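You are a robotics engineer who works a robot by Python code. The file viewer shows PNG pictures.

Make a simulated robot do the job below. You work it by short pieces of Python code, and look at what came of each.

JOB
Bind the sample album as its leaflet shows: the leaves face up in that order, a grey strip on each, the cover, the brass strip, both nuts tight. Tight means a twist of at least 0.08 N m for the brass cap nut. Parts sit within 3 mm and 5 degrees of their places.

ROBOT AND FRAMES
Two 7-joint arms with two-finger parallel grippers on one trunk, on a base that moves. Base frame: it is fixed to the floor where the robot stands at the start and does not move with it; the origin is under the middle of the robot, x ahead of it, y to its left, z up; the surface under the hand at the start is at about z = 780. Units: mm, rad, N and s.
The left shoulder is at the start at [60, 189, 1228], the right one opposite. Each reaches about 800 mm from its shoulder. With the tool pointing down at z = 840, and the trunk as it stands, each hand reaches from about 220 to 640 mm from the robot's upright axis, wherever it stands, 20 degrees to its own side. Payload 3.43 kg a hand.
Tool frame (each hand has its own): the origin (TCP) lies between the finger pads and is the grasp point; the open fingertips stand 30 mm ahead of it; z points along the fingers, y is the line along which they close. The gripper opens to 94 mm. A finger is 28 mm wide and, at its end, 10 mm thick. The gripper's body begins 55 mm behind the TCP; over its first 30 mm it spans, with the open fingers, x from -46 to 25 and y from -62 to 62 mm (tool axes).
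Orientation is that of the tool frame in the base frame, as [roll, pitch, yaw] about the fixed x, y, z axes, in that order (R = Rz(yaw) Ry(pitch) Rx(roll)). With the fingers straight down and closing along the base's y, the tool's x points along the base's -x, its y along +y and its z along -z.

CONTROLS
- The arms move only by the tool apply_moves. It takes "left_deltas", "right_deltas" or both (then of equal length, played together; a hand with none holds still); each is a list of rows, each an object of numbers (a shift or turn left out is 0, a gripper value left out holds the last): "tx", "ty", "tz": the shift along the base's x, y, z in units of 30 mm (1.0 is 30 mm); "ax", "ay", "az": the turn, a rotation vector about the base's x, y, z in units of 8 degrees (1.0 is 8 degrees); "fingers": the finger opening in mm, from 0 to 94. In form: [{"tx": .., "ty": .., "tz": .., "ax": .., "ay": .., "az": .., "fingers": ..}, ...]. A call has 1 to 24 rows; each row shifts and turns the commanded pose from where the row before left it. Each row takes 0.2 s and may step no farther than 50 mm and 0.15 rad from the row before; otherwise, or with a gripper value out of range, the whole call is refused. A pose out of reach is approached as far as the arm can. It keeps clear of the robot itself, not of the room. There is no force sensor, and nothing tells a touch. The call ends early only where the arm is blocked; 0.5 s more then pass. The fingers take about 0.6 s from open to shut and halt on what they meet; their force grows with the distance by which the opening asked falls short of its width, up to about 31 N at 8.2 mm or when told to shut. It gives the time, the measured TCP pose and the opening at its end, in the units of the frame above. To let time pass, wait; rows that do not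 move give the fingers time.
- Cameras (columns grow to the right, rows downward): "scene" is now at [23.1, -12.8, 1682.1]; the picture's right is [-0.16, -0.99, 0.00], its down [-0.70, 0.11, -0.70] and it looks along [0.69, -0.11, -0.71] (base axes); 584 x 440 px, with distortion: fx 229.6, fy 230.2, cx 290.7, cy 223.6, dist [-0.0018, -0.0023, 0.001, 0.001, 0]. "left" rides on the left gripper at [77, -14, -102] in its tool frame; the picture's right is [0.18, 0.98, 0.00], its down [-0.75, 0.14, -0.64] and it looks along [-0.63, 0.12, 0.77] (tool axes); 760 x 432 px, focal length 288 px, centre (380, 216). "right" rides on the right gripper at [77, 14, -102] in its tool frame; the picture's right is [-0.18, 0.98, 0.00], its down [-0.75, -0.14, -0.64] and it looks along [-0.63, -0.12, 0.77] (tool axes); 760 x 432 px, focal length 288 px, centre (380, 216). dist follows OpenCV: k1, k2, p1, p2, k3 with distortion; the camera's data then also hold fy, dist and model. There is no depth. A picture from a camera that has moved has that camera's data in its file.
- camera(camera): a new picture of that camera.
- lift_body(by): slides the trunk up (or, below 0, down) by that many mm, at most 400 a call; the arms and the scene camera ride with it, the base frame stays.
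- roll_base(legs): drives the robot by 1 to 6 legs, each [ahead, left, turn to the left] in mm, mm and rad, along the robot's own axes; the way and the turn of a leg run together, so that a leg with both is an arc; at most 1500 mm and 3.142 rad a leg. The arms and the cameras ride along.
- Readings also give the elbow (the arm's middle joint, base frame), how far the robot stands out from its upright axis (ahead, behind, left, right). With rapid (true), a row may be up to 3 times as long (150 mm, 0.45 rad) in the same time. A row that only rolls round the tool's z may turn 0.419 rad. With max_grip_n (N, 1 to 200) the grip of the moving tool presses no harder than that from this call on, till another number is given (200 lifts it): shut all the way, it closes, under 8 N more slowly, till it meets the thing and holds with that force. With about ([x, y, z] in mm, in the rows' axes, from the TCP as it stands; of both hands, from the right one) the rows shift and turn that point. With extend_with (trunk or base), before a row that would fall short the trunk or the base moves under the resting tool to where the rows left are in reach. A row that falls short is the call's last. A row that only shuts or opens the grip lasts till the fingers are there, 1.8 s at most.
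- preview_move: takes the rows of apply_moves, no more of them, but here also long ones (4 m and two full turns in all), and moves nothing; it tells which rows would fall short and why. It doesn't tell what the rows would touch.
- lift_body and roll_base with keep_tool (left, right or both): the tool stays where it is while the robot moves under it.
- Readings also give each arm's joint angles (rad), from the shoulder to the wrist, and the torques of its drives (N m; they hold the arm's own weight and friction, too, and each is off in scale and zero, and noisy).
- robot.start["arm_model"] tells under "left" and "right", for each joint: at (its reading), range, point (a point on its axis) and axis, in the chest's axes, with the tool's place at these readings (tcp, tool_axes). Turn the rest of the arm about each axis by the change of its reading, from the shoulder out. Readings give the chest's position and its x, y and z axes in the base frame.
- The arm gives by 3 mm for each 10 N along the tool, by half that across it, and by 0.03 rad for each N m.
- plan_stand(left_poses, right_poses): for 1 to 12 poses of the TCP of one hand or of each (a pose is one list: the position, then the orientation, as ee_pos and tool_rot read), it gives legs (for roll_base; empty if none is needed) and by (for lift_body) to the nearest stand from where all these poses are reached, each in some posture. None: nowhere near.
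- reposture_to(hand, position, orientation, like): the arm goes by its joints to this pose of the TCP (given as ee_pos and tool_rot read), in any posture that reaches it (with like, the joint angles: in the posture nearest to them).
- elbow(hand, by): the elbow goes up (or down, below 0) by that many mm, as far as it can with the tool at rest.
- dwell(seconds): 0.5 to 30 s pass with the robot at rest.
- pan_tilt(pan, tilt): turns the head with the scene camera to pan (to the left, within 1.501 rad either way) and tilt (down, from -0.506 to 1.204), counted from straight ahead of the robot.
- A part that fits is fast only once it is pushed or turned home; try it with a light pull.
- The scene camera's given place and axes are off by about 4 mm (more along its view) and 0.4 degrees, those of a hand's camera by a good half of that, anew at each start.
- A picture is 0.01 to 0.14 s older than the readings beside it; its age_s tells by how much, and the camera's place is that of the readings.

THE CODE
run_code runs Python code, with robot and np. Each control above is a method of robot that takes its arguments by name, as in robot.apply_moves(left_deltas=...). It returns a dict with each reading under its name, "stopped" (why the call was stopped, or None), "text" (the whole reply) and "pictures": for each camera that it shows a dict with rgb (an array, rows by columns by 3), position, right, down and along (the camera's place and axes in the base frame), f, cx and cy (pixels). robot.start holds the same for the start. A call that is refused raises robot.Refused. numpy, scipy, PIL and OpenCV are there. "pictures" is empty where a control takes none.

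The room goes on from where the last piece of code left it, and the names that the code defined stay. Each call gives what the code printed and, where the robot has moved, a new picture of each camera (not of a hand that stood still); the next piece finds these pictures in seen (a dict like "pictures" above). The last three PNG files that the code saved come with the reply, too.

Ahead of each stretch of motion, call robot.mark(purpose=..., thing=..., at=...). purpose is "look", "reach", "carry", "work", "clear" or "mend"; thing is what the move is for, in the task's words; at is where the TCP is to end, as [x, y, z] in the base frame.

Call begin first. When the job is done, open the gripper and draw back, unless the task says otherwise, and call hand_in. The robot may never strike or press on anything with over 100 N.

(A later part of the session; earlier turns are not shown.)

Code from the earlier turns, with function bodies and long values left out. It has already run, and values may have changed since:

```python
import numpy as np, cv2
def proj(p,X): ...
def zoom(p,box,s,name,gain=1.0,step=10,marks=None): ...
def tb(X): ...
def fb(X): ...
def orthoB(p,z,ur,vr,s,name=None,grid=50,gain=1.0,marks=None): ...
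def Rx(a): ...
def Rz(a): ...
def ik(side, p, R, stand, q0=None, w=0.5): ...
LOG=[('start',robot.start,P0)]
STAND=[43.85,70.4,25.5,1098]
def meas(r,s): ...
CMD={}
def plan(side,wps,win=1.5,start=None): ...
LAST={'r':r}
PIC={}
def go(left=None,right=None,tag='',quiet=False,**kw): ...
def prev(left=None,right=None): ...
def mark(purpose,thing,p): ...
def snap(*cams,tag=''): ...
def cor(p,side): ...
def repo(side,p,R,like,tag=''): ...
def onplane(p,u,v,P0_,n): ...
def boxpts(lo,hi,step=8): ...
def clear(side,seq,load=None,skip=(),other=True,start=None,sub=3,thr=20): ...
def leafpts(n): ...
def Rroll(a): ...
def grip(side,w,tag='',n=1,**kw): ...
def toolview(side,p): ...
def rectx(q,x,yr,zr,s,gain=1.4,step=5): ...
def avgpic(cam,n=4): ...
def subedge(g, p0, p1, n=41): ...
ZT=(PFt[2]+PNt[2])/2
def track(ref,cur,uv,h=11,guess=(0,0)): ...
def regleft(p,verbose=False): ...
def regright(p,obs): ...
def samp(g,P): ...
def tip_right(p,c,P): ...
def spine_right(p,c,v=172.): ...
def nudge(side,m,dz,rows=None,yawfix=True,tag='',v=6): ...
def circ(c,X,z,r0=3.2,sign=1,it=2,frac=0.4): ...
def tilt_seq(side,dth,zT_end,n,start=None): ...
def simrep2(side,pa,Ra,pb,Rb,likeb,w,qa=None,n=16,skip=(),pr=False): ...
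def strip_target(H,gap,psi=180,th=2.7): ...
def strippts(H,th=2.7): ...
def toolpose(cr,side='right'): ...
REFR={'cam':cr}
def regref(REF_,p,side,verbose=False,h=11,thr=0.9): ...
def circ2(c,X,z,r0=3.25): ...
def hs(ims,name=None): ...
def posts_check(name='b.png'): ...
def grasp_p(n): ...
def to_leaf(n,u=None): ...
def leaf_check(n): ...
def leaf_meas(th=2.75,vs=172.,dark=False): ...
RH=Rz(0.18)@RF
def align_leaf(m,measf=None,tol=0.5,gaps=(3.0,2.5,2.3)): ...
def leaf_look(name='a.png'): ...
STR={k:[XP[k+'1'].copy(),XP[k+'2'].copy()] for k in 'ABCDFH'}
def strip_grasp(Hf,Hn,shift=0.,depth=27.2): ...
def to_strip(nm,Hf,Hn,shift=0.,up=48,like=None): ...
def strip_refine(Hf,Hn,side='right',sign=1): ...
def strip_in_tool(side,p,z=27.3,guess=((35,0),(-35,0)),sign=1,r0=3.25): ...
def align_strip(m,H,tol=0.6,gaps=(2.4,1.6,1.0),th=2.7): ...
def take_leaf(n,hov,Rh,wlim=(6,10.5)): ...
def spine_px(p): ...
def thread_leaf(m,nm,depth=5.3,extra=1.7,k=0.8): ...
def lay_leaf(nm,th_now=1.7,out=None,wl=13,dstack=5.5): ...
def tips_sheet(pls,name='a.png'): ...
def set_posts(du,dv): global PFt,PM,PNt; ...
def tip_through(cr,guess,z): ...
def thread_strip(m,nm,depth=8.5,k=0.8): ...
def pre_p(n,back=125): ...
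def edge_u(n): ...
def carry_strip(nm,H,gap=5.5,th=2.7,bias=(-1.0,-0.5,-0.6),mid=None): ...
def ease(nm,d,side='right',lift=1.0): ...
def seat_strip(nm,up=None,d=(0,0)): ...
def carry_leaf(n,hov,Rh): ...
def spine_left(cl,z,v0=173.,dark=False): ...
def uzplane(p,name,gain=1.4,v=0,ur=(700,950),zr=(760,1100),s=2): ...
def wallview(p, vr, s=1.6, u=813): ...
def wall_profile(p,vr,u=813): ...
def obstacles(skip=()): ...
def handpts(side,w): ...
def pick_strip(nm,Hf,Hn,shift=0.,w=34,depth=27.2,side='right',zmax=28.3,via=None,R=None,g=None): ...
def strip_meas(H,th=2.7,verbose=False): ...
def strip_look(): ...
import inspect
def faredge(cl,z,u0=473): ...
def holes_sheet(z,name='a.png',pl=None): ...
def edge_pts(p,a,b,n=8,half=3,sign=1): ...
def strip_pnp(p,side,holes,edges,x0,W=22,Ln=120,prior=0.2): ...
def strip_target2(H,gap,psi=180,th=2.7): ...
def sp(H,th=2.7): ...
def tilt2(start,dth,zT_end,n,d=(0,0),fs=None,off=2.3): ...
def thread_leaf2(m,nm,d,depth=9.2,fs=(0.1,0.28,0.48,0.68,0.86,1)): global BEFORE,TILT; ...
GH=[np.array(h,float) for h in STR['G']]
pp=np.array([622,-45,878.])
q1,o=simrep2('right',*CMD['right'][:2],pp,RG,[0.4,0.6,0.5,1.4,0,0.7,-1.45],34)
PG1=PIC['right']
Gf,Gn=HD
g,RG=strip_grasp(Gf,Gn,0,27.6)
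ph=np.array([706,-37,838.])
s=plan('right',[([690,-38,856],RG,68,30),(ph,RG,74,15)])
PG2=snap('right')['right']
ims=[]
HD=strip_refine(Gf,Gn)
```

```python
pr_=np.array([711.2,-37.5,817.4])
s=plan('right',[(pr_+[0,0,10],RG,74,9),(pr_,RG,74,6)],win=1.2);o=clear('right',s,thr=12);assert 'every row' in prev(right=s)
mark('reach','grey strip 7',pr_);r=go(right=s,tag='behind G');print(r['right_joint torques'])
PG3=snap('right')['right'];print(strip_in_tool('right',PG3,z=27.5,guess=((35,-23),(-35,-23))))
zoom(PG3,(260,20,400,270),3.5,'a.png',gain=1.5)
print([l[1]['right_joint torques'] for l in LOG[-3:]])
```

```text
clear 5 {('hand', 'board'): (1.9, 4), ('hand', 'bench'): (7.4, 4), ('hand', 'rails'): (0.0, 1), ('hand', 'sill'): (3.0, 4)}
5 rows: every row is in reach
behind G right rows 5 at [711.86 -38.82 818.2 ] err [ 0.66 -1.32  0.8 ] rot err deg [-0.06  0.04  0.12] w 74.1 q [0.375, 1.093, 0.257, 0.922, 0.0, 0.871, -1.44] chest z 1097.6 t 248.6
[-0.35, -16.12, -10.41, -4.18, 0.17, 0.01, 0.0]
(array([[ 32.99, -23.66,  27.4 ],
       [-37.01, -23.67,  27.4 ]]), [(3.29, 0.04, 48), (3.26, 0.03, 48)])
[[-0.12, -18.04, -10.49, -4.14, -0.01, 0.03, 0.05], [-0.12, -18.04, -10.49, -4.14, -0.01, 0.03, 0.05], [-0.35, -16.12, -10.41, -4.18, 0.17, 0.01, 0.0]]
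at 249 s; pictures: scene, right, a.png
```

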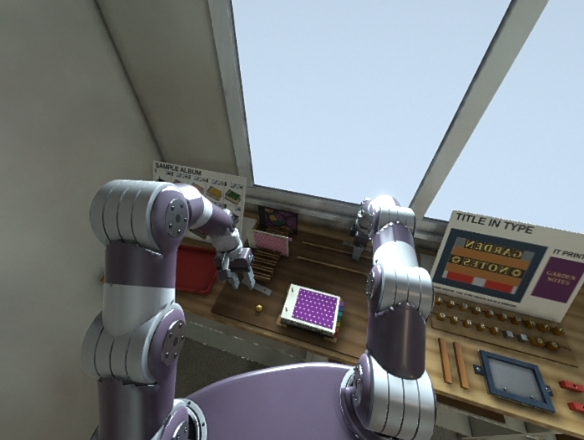

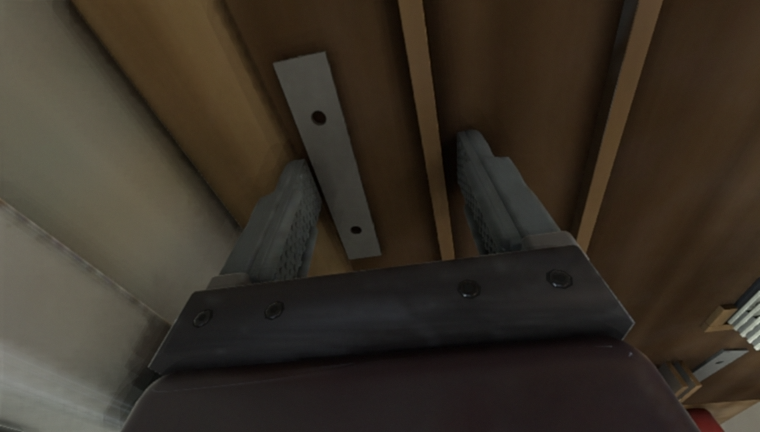

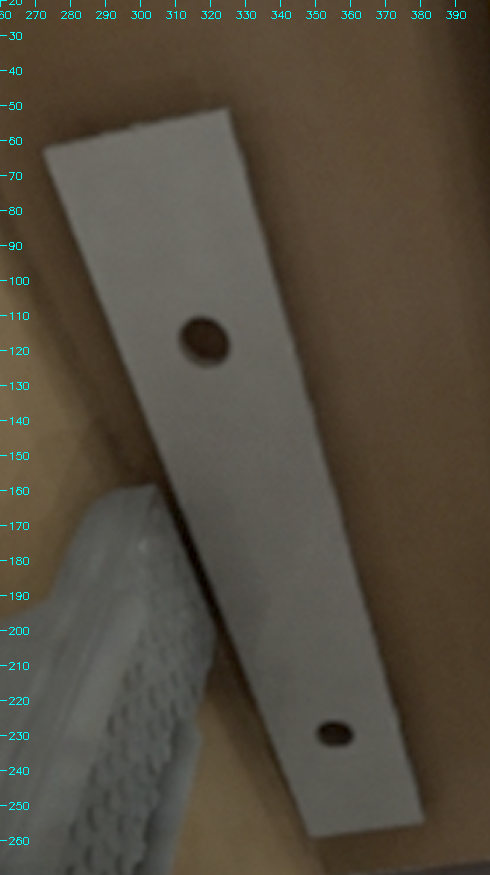

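```python
p=CMD['right'][0];pe=p+RG[:,1]*19.6
mark('work','grey strip 7 (draw it out from under the sill)',pe)
r=go(right=plan('right',[(pe,RG,74,6)],win=1.2),tag='rake');print(r['right_joint torques'])
PG4=snap('right')['right'];HT,info=strip_in_tool('right',PG4,z=27.5,guess=((33,-26),(-37,-26)));print(HT,info)
pm,Rm=meas(r,'right');print(HT@Rm.T+pm)
zoom(PG4,(260,20,500,270),3.5,'a.png',gain=1.5)
```

```text
rake right rows 5 at [691.6  -36.07 818.4 ] err [-0.04  0.21  1.  ] rot err deg [-0.11  0.04  0.06] w 73.9 q [0.368, 0.997, 0.321, 1.031, 0.0, 0.791, -1.435] chest z 1097.5 t 250.0
[-0.28, -15.02, -9.21, -3.11, 0.13, 0.39, 0.02]
[[ 33.77 -26.    27.29]
 [-36.23 -26.21  27.29]] [(3.3, 0.04, 48), (3.29, 0.04, 48)]
[[715.47 -71.42 791.16]
 [719.96  -1.56 791.02]]
at 250 s; pictures: scene, right, a.png
```

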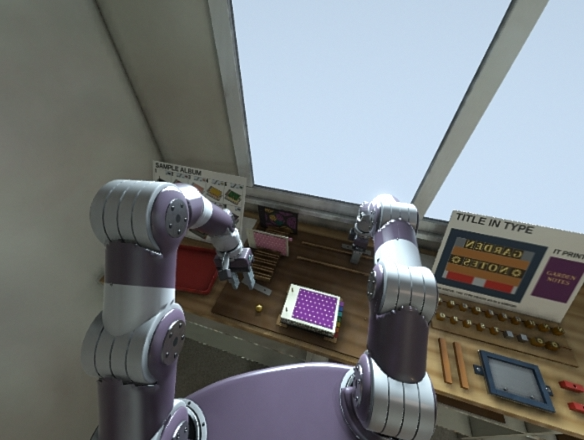

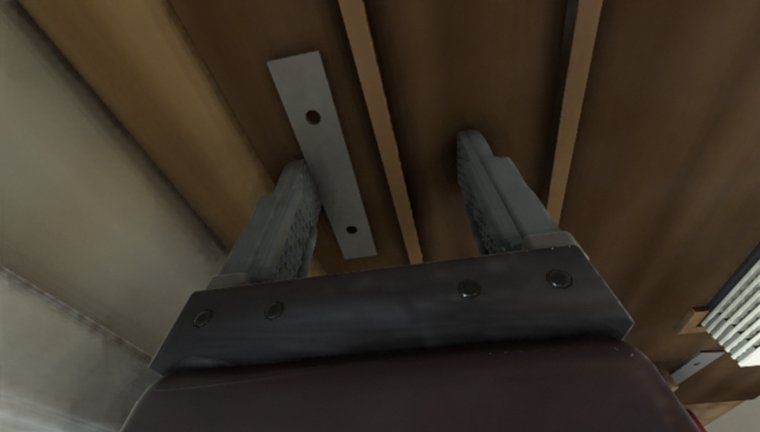

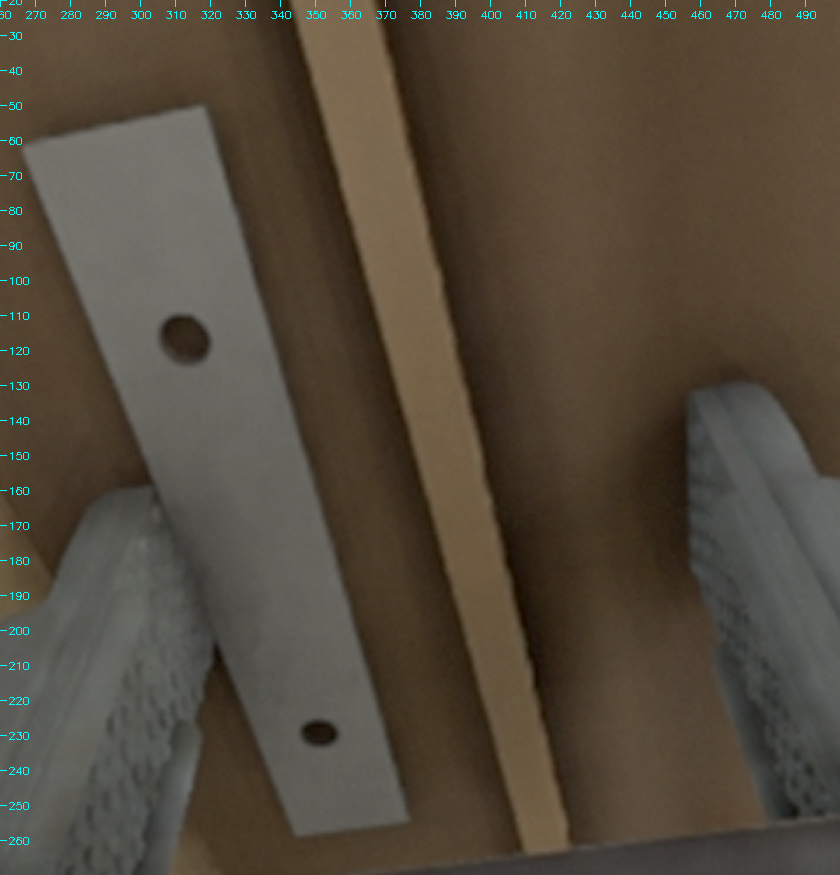

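```python
p=CMD['right'][0].copy();gG=np.array([717.4,-37.0,817.8]);d=gG-p
s=[(np.r_[p[:2]+d[:2]*f,p[2]+dz],RG,w) for f,dz,w in ((0.04,7,74),(0.12,14,70),(0.35,16,50),(0.66,16,32),(0.92,15,28),(1,13,28),(1,8,28),(1,3.2,28),(1,0.4,28))]
o=clear('right',s,thr=12);assert 'every row' in prev(right=s)
mark('reach','grey strip 7',gG);r=go(right=s,tag='astride G');print(r['right_joint torques'])
pr=snap('right')['right'];H,info=strip_in_tool('right',pr,guess=((35,0),(-35,0)));print(H.ravel(),info);ims=[zoom(pr,(300,0,470,270),3,None,gain=1.5)]
if H[0,2]<28.3 and abs(H[:,1]).max()<2.9:
    r=grip('right',0,'close',max_grip_n=16);pr=snap('right')['right'];HS,info=strip_in_tool('right',pr);print(HS.ravel(),info);ims.append(zoom(pr,(300,0,470,270),3,None,gain=1.5))
hs(ims,'b.png')
```

```text
clear 9 {('hand', 'board'): (2.3, 8), ('hand', 'bench'): (7.8, 8), ('hand', 'rails'): (0.0, 0), ('hand', 'sill'): (3.6, 5)}
9 rows: every row is in reach
astride G right rows 9 at [718.22 -38.22 817.7 ] err [ 0.82 -1.22 -0.1 ] rot err deg [-0.11  0.04  0.06] w 27.6 q [0.377, 1.126, 0.234, 0.881, 0.002, 0.899, -1.443] chest z 1097.8 t 252.0
[-0.53, -16.07, -9.8, -4.54, 0.05, -0.02, 0.08]
[ 33.24   2.5   27.43 -36.76   2.36  27.43] [(3.28, 0.03, 48), (3.22, 0.03, 48)]
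close right rows 1 at [718.23 -37.77 817.7 ] err [ 0.83 -0.77 -0.1 ] rot err deg [-0.11  0.04  0.06] w 21.0 q [0.375, 1.126, 0.234, 0.881, 0.0, 0.899, -1.442] chest z 1097.7 t 252.9
[ 33.39   0.05  27.12 -36.61   0.03  27.12] [(3.28, 0.03, 48), (3.23, 0.08, 48)]
at 253 s; pictures: scene, right, b.png
```

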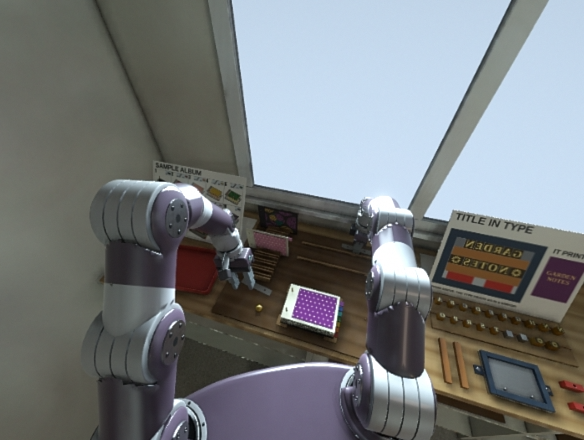

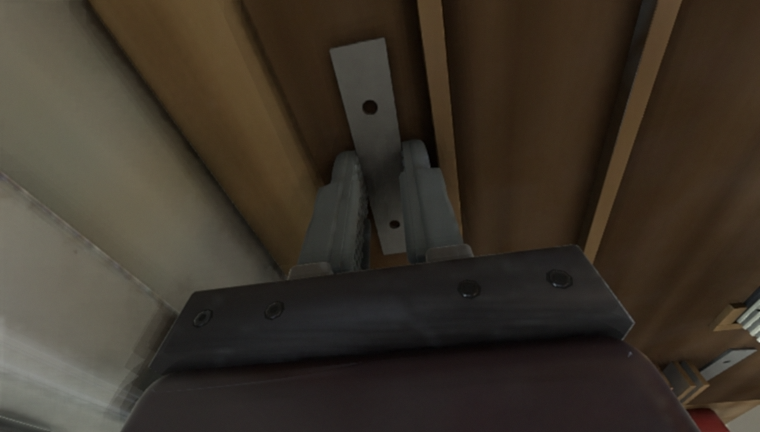

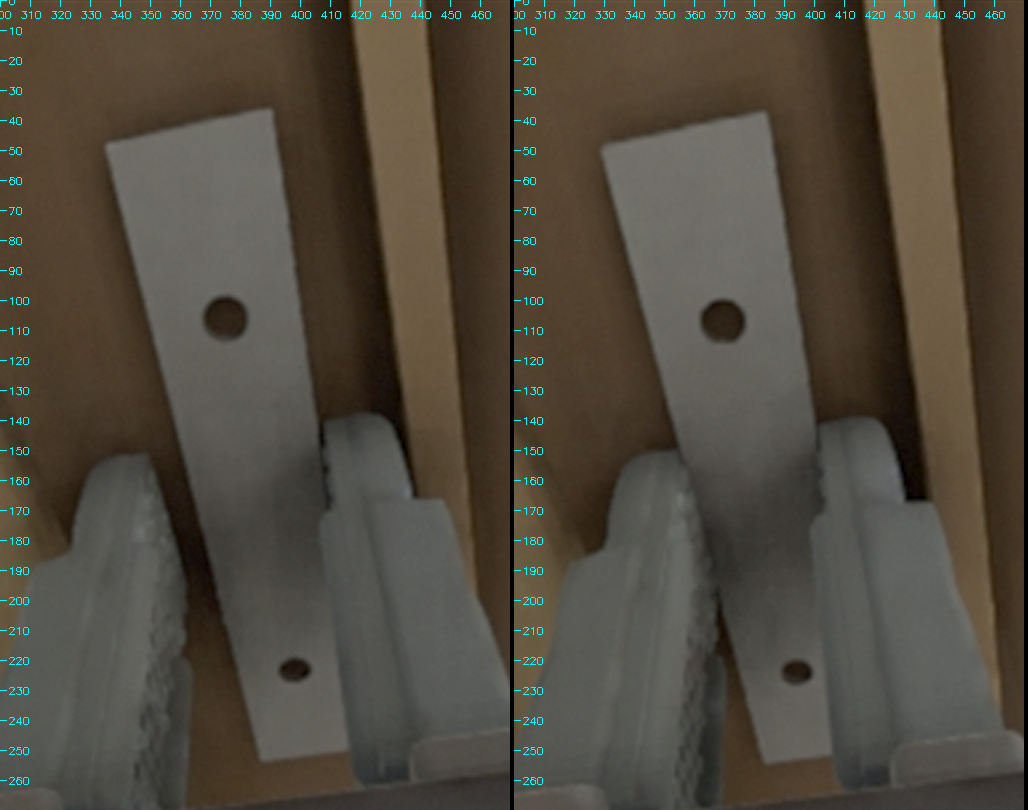

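```python
pT,RT=strip_target(HS,5.5,th=2.7);pT=pT+[-0.6,-0.5,-0.4];p,R,w=CMD['right']
s=plan('right',[(p+[-4,0,20],R,0,11),([650,-10,868],Rz(8)@R,0,34),([490,110,897],Rz(-24)@RT,0,40),(pT+[0,0,13],RT,0,30),(pT,RT,0,6)])
o=clear('right',s,strippts(HS,2.7),thr=15);t=prev(right=s);assert 'every row' in t and all(v[0]>3 for k,v in o.items() if v[1]>2)
mark('carry','grey strip 7',pT);go(right=s,tag='strip hover')
m=strip_meas(HS,2.7)
```

```text
clear 19 {('hand', 'board'): (3.5, 0), ('hand', 'bench'): (9.0, 0), ('hand', 'rails'): (0.0, 0), ('hand', 'sill'): (3.9, 0), ('hand', 'frame'): (14.1, 0), ('load', 'board'): (3.7, 0), ('load', 'bench'): (9.2, 0), ('load', 'postF'): (4.7, 18), ('load', 'postN'): (4.7, 18), ('load', 'rails'): (0.0, 0)}
19 rows: every row is in reach
strip hover right rows 19 at [408.74 159.29 881.7 ] err [ 0.32 -0.7   1.21] rot err deg [-0.15  0.06  0.22] w 21.0 q [-0.351, 0.271, 0.639, 1.826, -0.002, 0.41, -2.342] chest z 1097.2 t 257.2
tip [-0.98  0.52] 2.35 0.02 25 right off [ 0.64 -1.27  0.68 -1.23] left off [ 0.81 -1.01] 3.54 z 852.9 852.2 -> off [ 0.73 -1.19  0.73 -1.15] gap 4.29 yaw 0.03
at 257 s; pictures: scene, right, a.png
```

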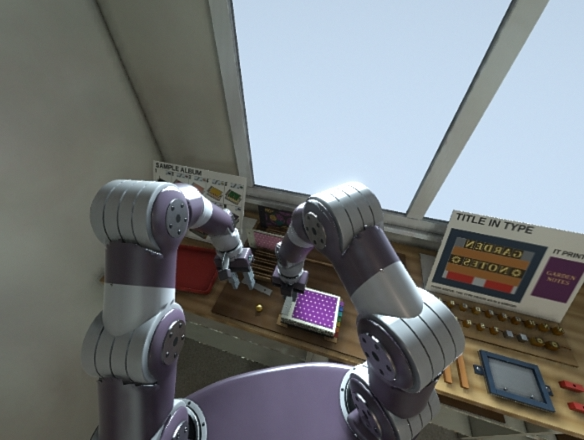

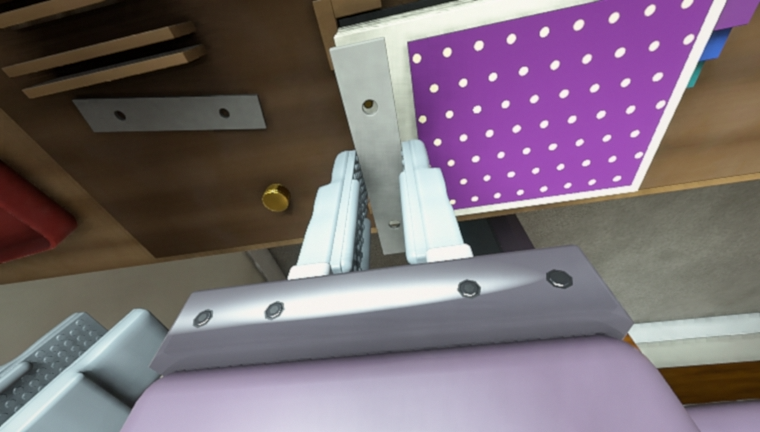

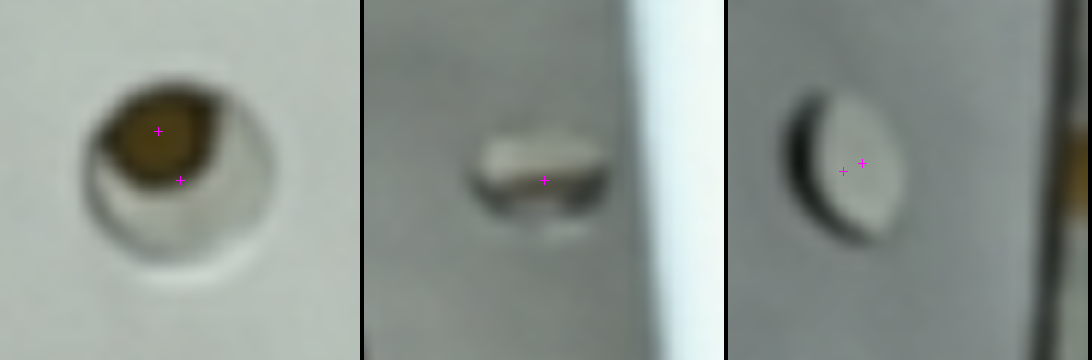

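```python
m['off']=np.array([[0.6,-0.95]]*2)
ok=thread_strip(m,'grey strip 7',k=1.0);print(ok)
```

```text
thread right rows 5 at [407.4  161.41 866.6 ] err [-0.43  0.48 -1.1 ] rot err deg [-0.21  0.17  0.1 ] w 21.0 q [-0.356, 0.307, 0.653, 1.803, -0.003, 0.38, -2.335] chest z 1097.2 t 258.5
torque change [ 0.39 -0.64  0.15  0.27  0.06 -0.31 -0.11] sank 13.06 of 12.79
True
at 259 s; pictures: scene, right, a.png
```

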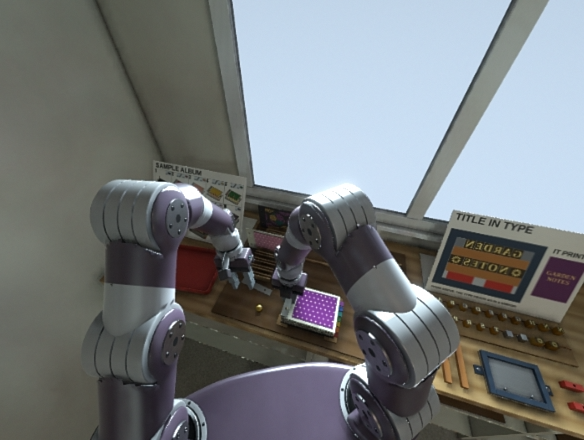

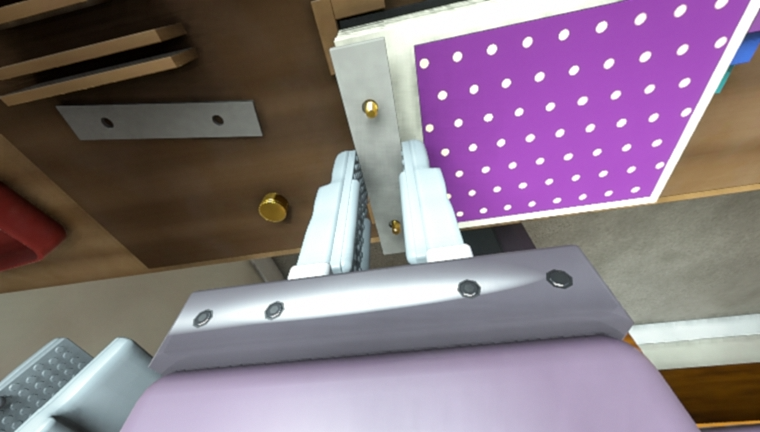

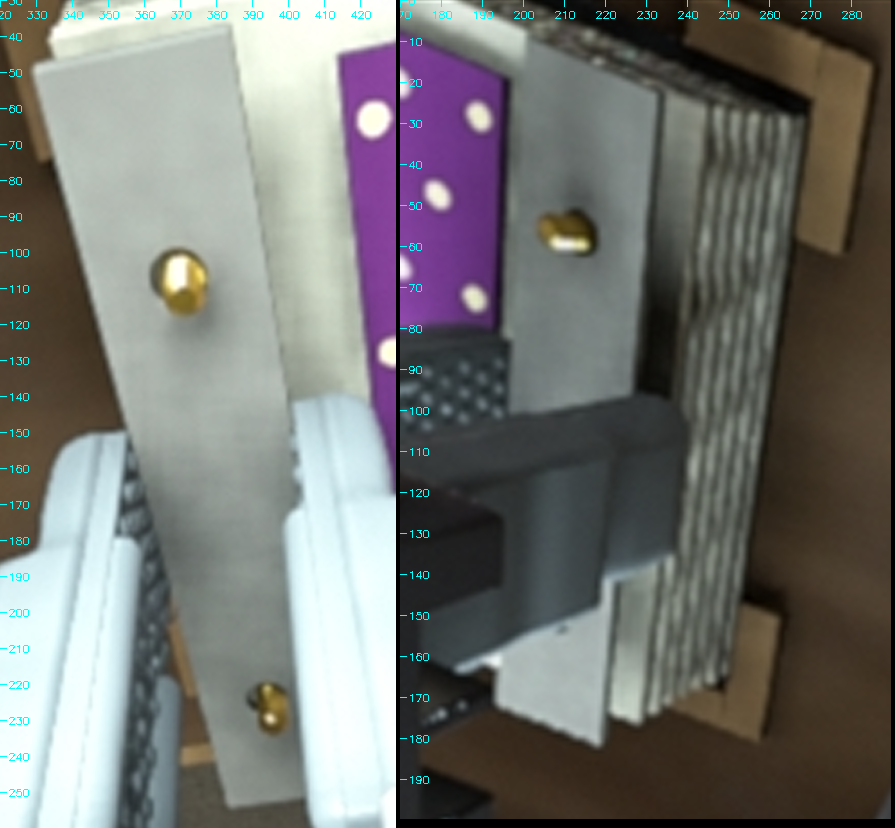

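```python
seat_strip('grey strip 7',d=(0,-0.4)); 
tips_sheet([l[2]['left'] for l in LOG if 'left' in l[2] and 'placed' in l[0]][-3:],'b.png')
to_leaf('pink'); leaf_check('pink')
```

```text
seat right rows 3 at [408.63 160.23 861.1 ] err [ 0.8  -0.31  0.5 ] rot err deg [-0.21  0.06  0.1 ] w 21.0 q [-0.358, 0.319, 0.663, 1.799, -0.002, 0.361, -2.334] chest z 1097.2 t 259.4
[0.14, -10.87, -8.51, -2.56, 0.07, 0.01, 0.0]
up right rows 7 at [432.36  92.11 914.  ] err [ 0.36  0.11 -1.  ] rot err deg [-0.09  0.27 -0.08] w 15.6 q [-0.14, 0.129, 0.62, 1.941, 0.005, 0.454, -2.768] chest z 1097.2 t 261.8
q0 [-0.14  0.13  0.62  1.94 -0.    0.46 -2.77] 0.0 q1 [ 0.42  0.7   0.7   1.25 -1.72 -1.25 -2.62] 0.0 len 300.0 box [432.    92.   907.46] [656.06 149.49 923.71]
clear 15 {('hand', 'pink'): (36.5, 12)}
pre pink right at [601.41 126.76 918.2 ] err [ 0.41 -0.77 -0.55] rot err [-0.04 -0.21  0.02] q [0.422, 0.703, 0.688, 1.267, -1.716, -1.253, -2.637] chest 1098.1 t 264.0
at 264 s; pictures: scene, right, c.png, b.png, a.png
```

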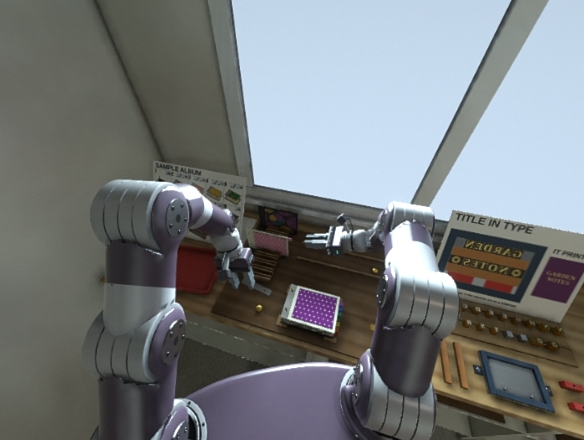

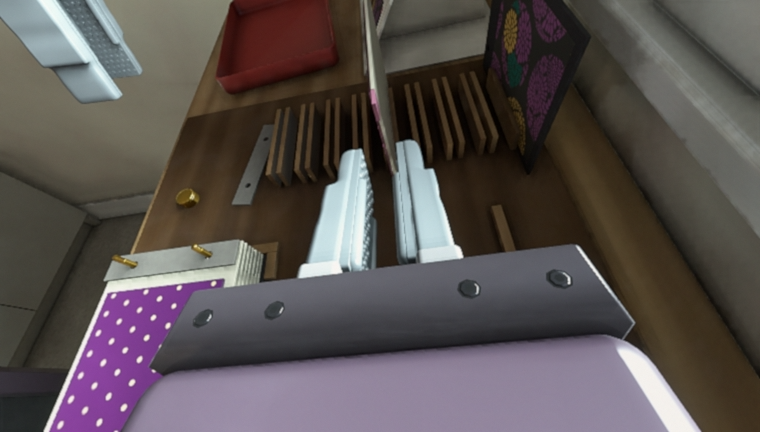

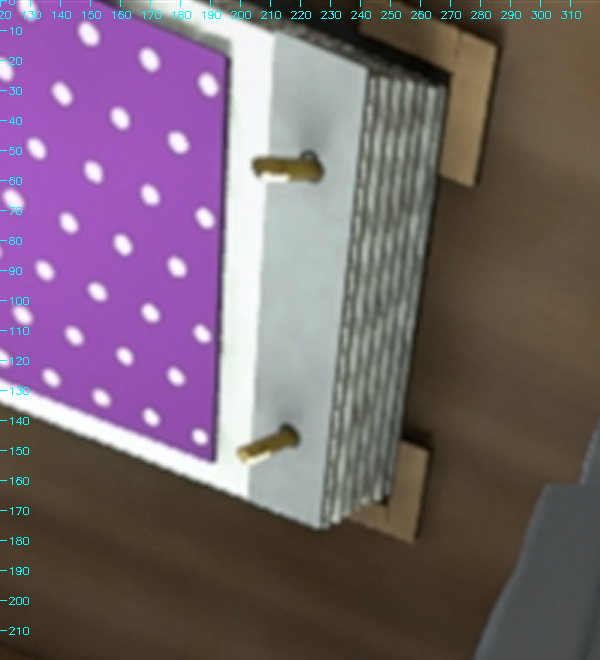

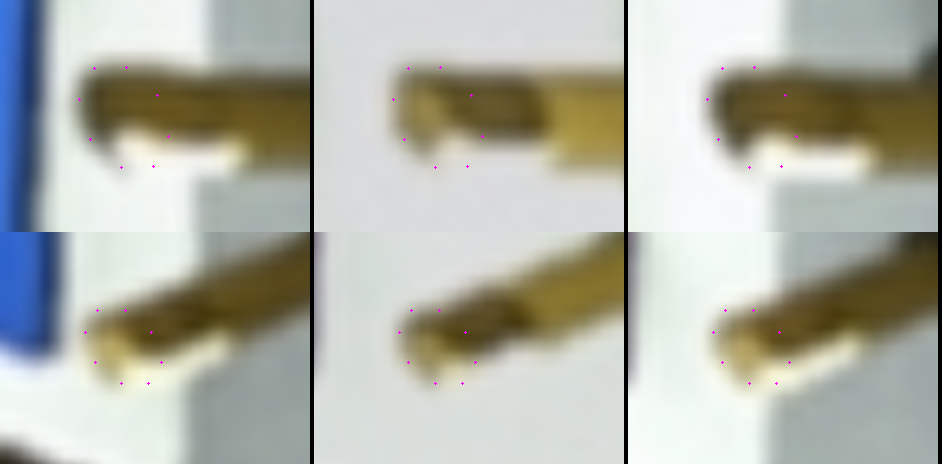

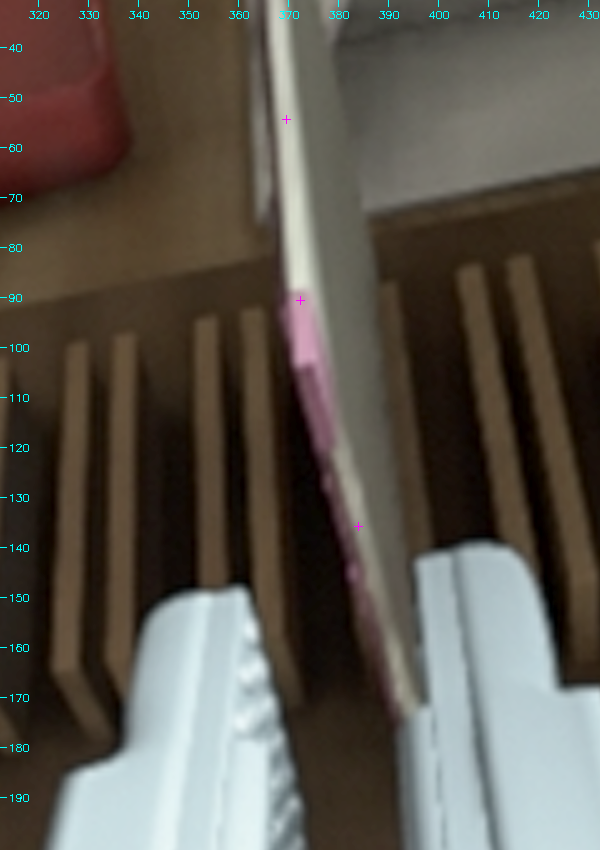

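```python
PCOV3=PIC['right']
take_leaf('pink',np.array([435.2,24.6,858.2]),Rx(-1.5)@RH); m=leaf_meas()
print(spine_left(regleft(PIC['left']),ZT+m['gap'].mean()+2.75))
```

```text
clear 9 {}
clear 22 {('hand', 'stack'): (8.6, 21), ('load', 'board'): (1.5, 0), ('load', 'bench'): (7.0, 0), ('load', 'postF'): (7.8, 21), ('load', 'postN'): (7.8, 21), ('load', 'rails'): (6.6, 2), ('load', 'comb'): (0.0, 0)}
31 rows: every row is in reach
at pink right rows 9 at [602.73 245.94 876.7 ] err [1.73 0.94 0.7 ] rot err deg [-0.04 -0.17  0.13] w 15.6 q [0.15, 0.878, 0.665, 1.105, -1.484, -1.127, -2.62] chest z 1098.1 t 266.1
close right rows 1 at [602.73 245.94 876.7 ] err [1.73 0.94 0.7 ] rot err deg [-0.1  -0.13  0.06] w 8.9 q [0.15, 0.878, 0.665, 1.105, -1.484, -1.126, -2.62] chest z 1098.1 t 266.7
hover right rows 22 at [435.14  24.97 857.8 ] err [-0.06  0.37 -0.4 ] rot err deg [-0.01 -0.07 -0.  ] w 8.9 q [0.717, 1.002, 0.684, 1.395, -2.197, -1.581, -1.513] chest z 1098.1 t 271.5
gap [2.19 2.15] off near [ 0.12 -0.23] far [ 0.65 -0.08] yaw 0.13 | by spacing gap 3.52 [(3.17, 0.07), (3.28, 0.09)]
(np.float64(172.52767739918193), np.float64(0.41265449013211897), np.float64(0.04185367091966441))
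at 272 s; pictures: scene, right, b.png, a.png
```

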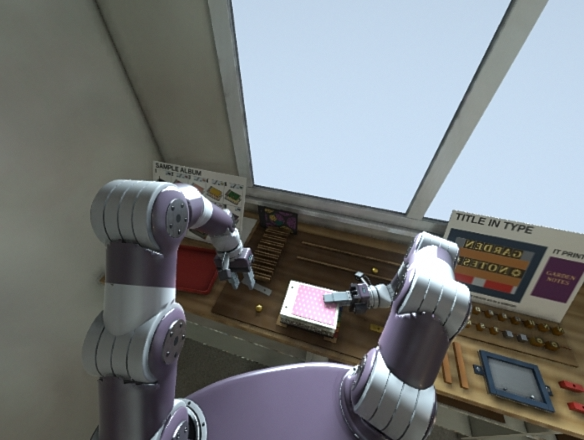

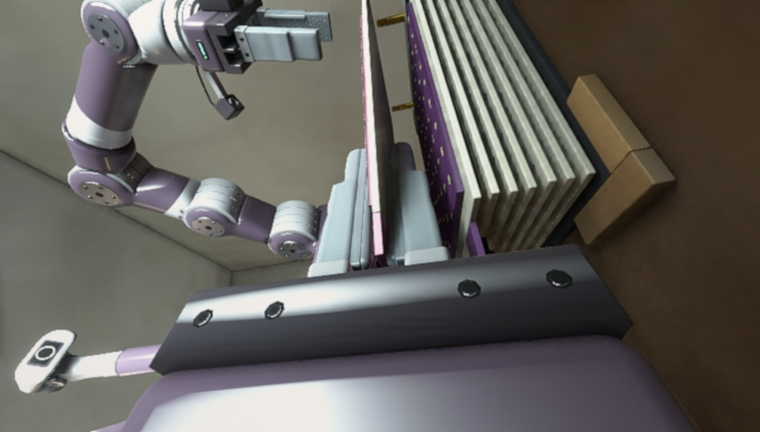

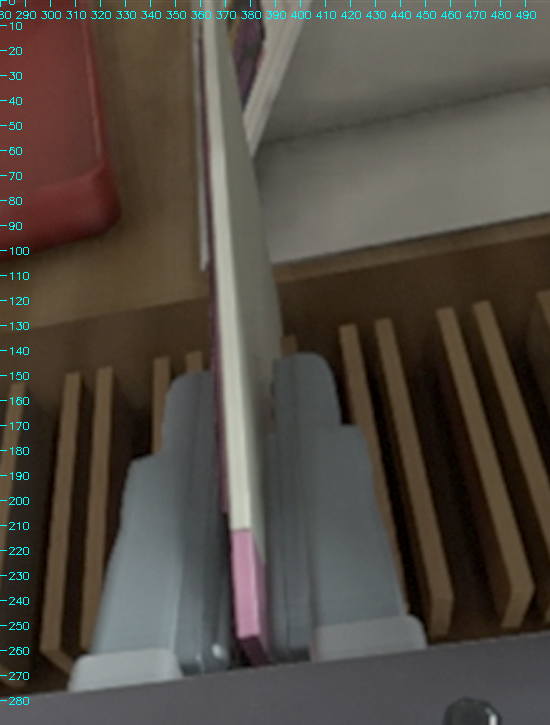

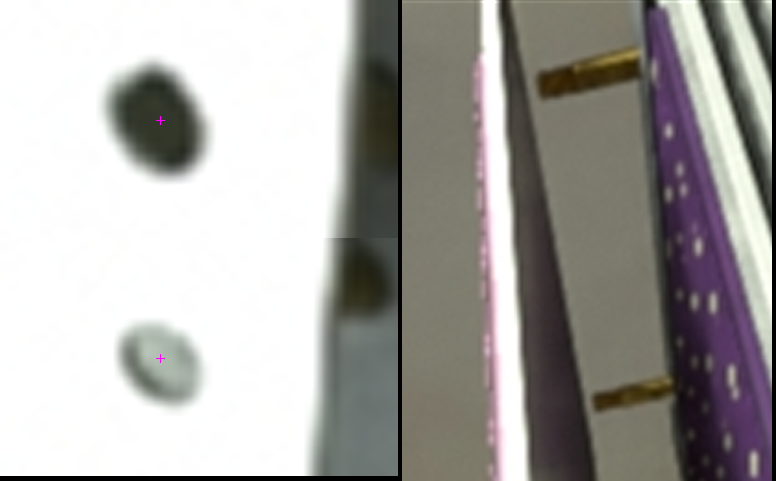

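```python
fl=thread_leaf2(m,'pink leaf',(-0.15,0.0),depth=9.6,fs=(0.14,0.34,0.56,0.8,1))
```

```text
tilt 4.928005548180687 -6.428005548180682 [435.05  25.61 858.1 ]
thread right rows 5 at [435.96  25.58 857.1 ] err [ 0.91 -0.03 -1.  ] rot err deg [ 0.07  0.17 -0.13] w 8.9 q [0.716, 0.941, 0.691, 1.438, -2.197, -1.508, -1.473] chest z 1098.1 t 273.0
[0.65, -13.46, -6.52, -0.39, -0.09, -1.08, 0.0]
flex px [-0.24 -0.31 -0.17 -0.22 -0.22]
at 273 s; pictures: scene, right, a.png
```

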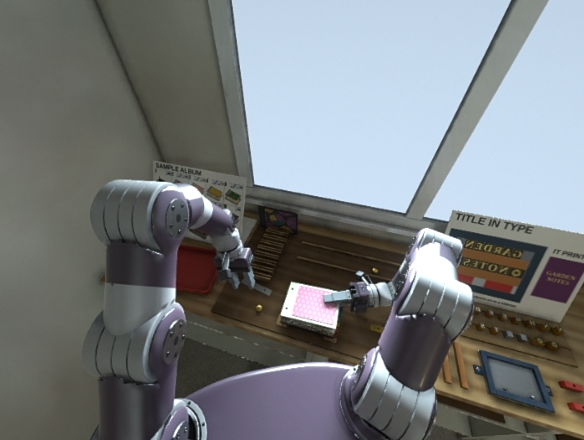

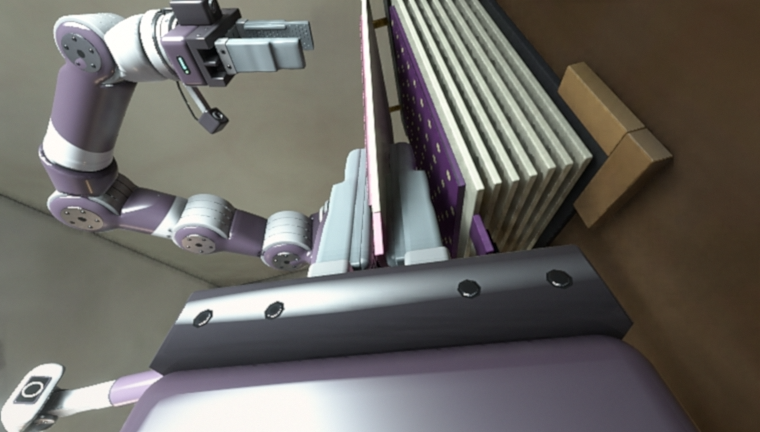

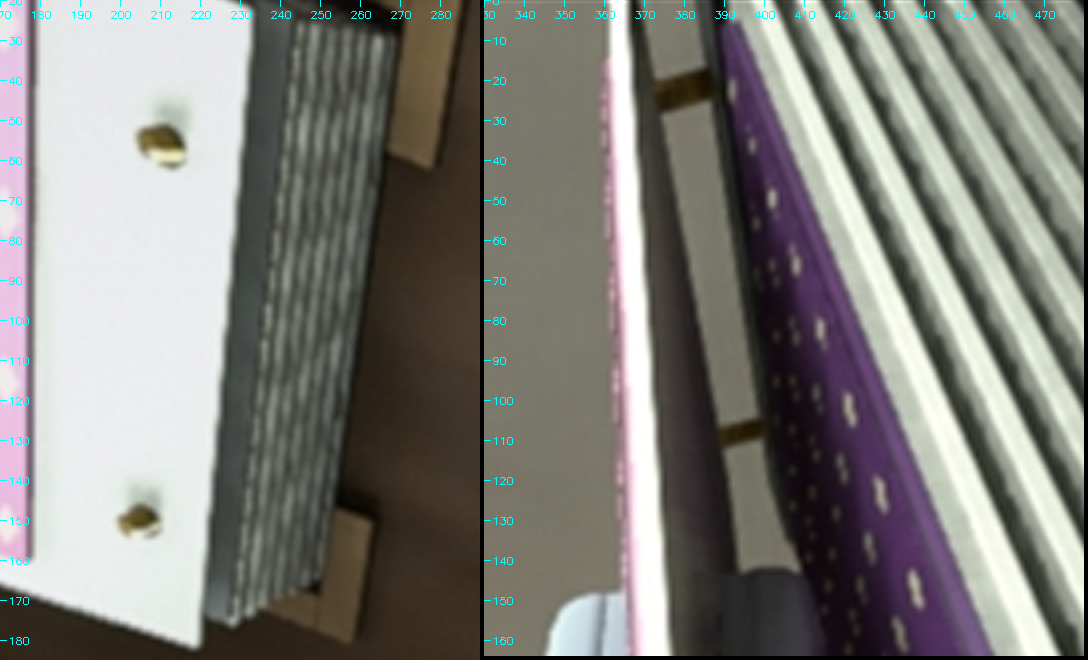

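```python
cl=regleft(PIC['left'])
for zz in (838,839,840,841): print(zz,spine_left(cl,zz)[0])
zs=np.array([838,839,840,841.]);vs_=np.array([spine_left(cl,zz)[0] for zz in zs]);ztop=np.interp(-172.4,-vs_,zs);print('spine top z',ztop,'underside at holes',ztop-2.75+12*np.sin(np.radians(6.4)),'step',ZT-6.2)
if ztop-2.75+1.34<ZT-6.2-0.8:
    exec(inspect.getsource(lay_leaf).replace('(O[0],O[1],34,40)','(O[0],O[1],WOUT,40)'));WOUT=18
    lay_leaf('pink leaf',th_now=6.43)
```

```text
838 171.31834047089063
839 171.93703050325706
840 172.54239191937756
841 173.14018172291242
spine top z 841.0 underside at holes 839.5876271864759 step 839.3689244438388
at 273 s; pictures: none, as the robot has not moved
```

```python
s=tilt2(CMD['right'],1.4,CMD['right'][0][2],2,(-0.3,-0.45));mark('work','pink leaf (thread onto the posts)',s[-1][0])
r=go(right=s,tag='thread');print(r['right_joint torques']);S_=leaf_look();print('flex',spine_px(S_['right'])-BEFORE)
cl=regleft(PIC['left'])
for zz in (835,836,838,840): print(zz,spine_left(cl,zz)[0])
```

```text
thread right rows 2 at [435.56  25.94 856.6 ] err [ 0.81  0.32 -1.5 ] rot err deg [ 0.48  0.05 -0.26] w 8.9 q [0.714, 0.93, 0.693, 1.445, -2.199, -1.494, -1.47] chest z 1098.1 t 273.8
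[0.83, -13.38, -6.71, -0.79, 0.04, -0.84, 0.02]
flex [-1.1  -1.06 -1.05 -1.03 -1.08]
835 170.92460000143276
836 171.52248775854335
838 172.72190370286046
840 173.90858456763902
at 274 s; pictures: scene, a.png
```

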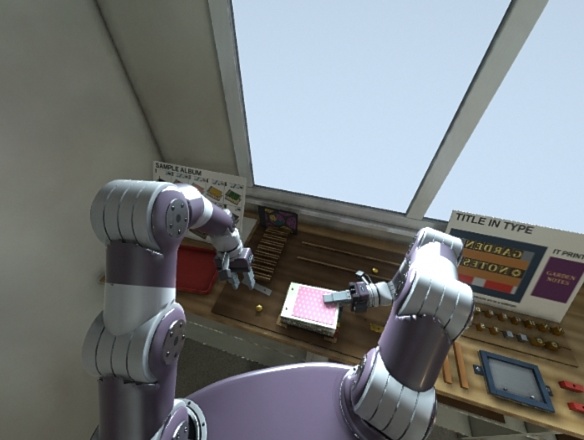

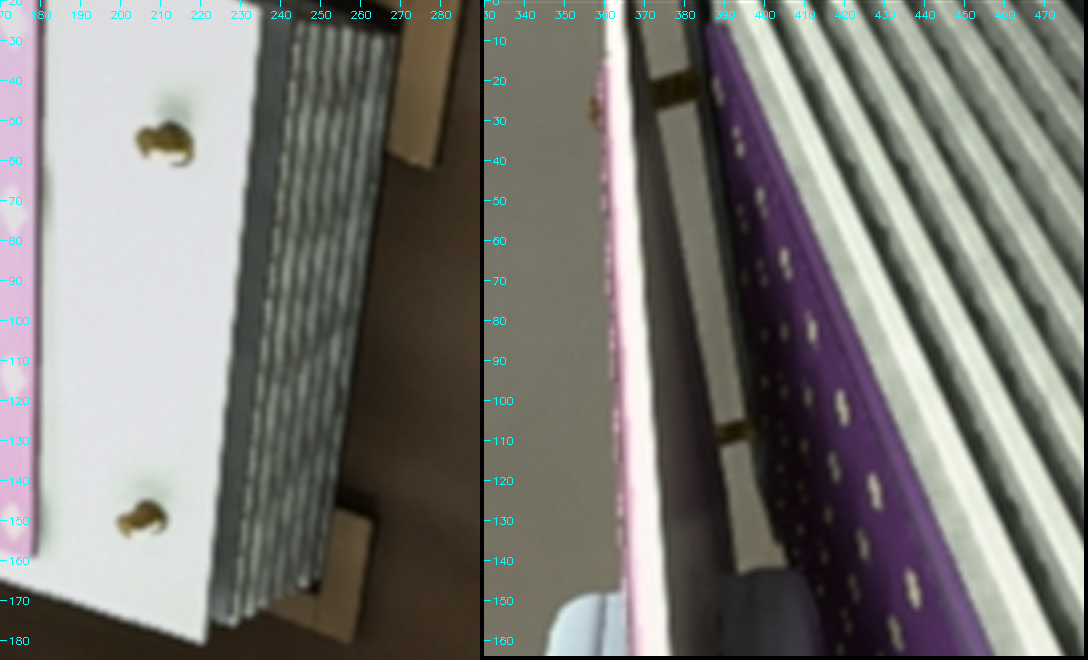

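```python
exec(inspect.getsource(lay_leaf).replace('(O[0],O[1],34,40)','(O[0],O[1],WOUT,40)').replace('5 if top<815 else 3','2'));WOUT=19
lay_leaf('pink leaf',th_now=7.83)
tips_sheet([l[2]['left'] for l in LOG if 'left' in l[2] and 'placed' in l[0]][-3:],'b.png')
```

```text
lower right rows 4 at [435.69  25.67 857.  ] err [ 0.94 -0.63 -1.1 ] rot err deg [ 0.36  0.   -0.17] w 19.0 q [0.712, 0.906, 0.696, 1.464, -2.199, -1.463, -1.454] chest z 1098.1 t 275.0
[-0.34, -13.28, -6.37, -0.22, 0.18, -1.01, -0.02] 9.522864257989525 19.0
clear 10 {('hand', 'stack'): (4.2, 0)}
out right rows 10 at [442.08 -73.21 882.5 ] err [ 2.08 -1.21  0.5 ] rot err deg [ 0.05 -0.18 -0.05] w 19.0 q [0.831, 0.531, 0.637, 1.656, -2.559, -1.098, -1.016] chest z 1098.1 t 277.4
at 277 s; pictures: scene, right, a.png, b.png
```

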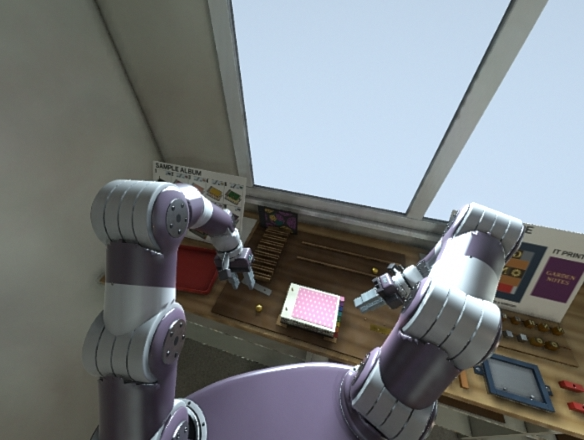

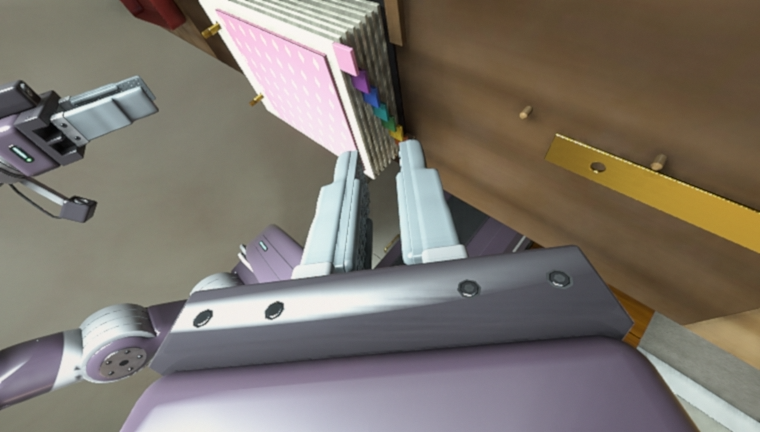

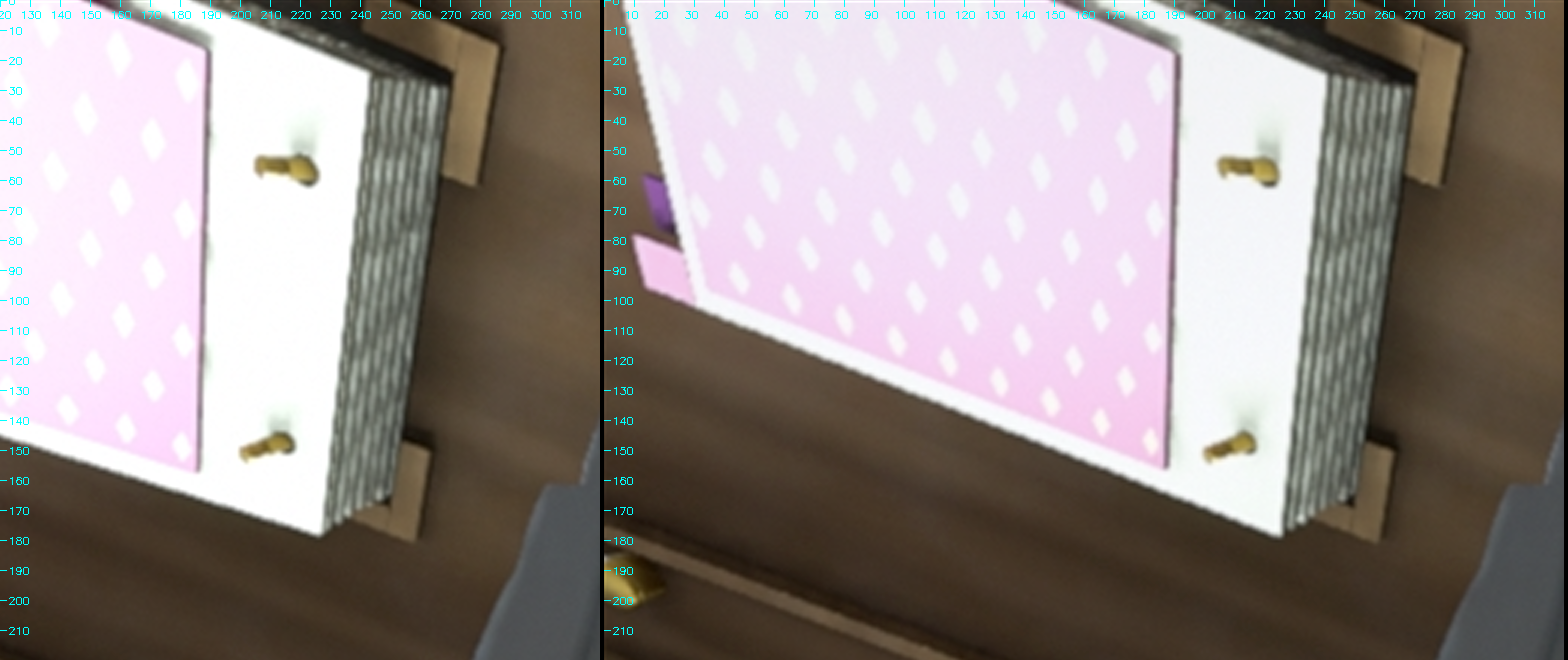

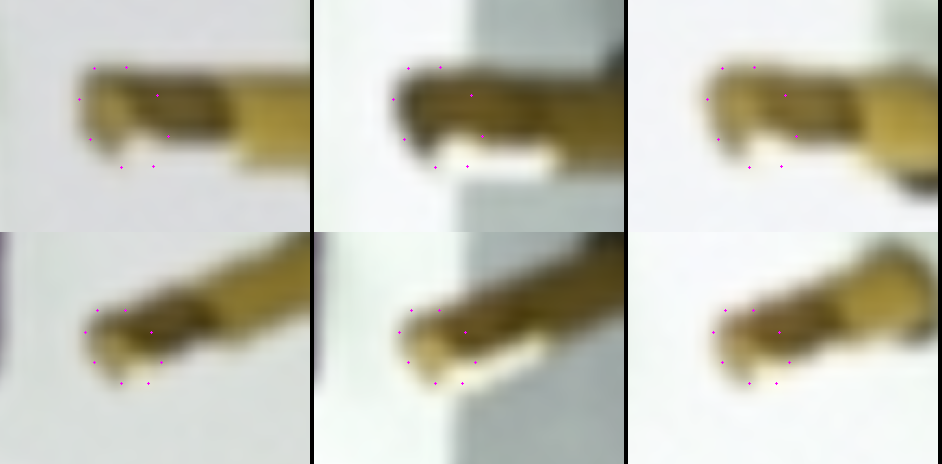

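```python
print({k:v for k,v in obstacles().items() if k in('comb','nutL','stack','postF','postN')})
pr_=[l for l in LOG if l[0]=='grey strip 7 placed'][0][2]['right']
cands=[l[2]['right'] for l in LOG if 'right' in l[2] and 257<l[1]['time_s']<258]
c1=regref(REFR,cands[0],'right');c2=regleft(PIC['left']);c3=cor(PCOV3,'right');c3['rgb']=PCOV3['rgb']
print(tb(c1['position']),tb(c2['position']),tb(c3['position']))
hs([orthoB(c,787,(410,510),(220,380),4.5,None,grid=10,gain=1.5) for c in (c1,c2)],'a.png')
hs([orthoB(c,807,(410,510),(220,380),4.5,None,grid=10,gain=1.5) for c in (c1,c3)],'b.png')
```

```text
{'postF': ([440, 157.7, 780], [446, 163.7, 846]), 'postN': ([370, 157.7, 780], [376, 163.7, 846]), 'stack': ([343, -12, 780], [473, 173, 834.1]), 'comb': ([464, 262, 780], [735, 355, 802]), 'nutL': ([353, 243, 780], [379, 269, 806])}
[485.3  146.83 979.91] [ 324.66  297.28 1046.62] [ 614.74   60.49 1023.59]
at 277 s; pictures: a.png, b.png
```

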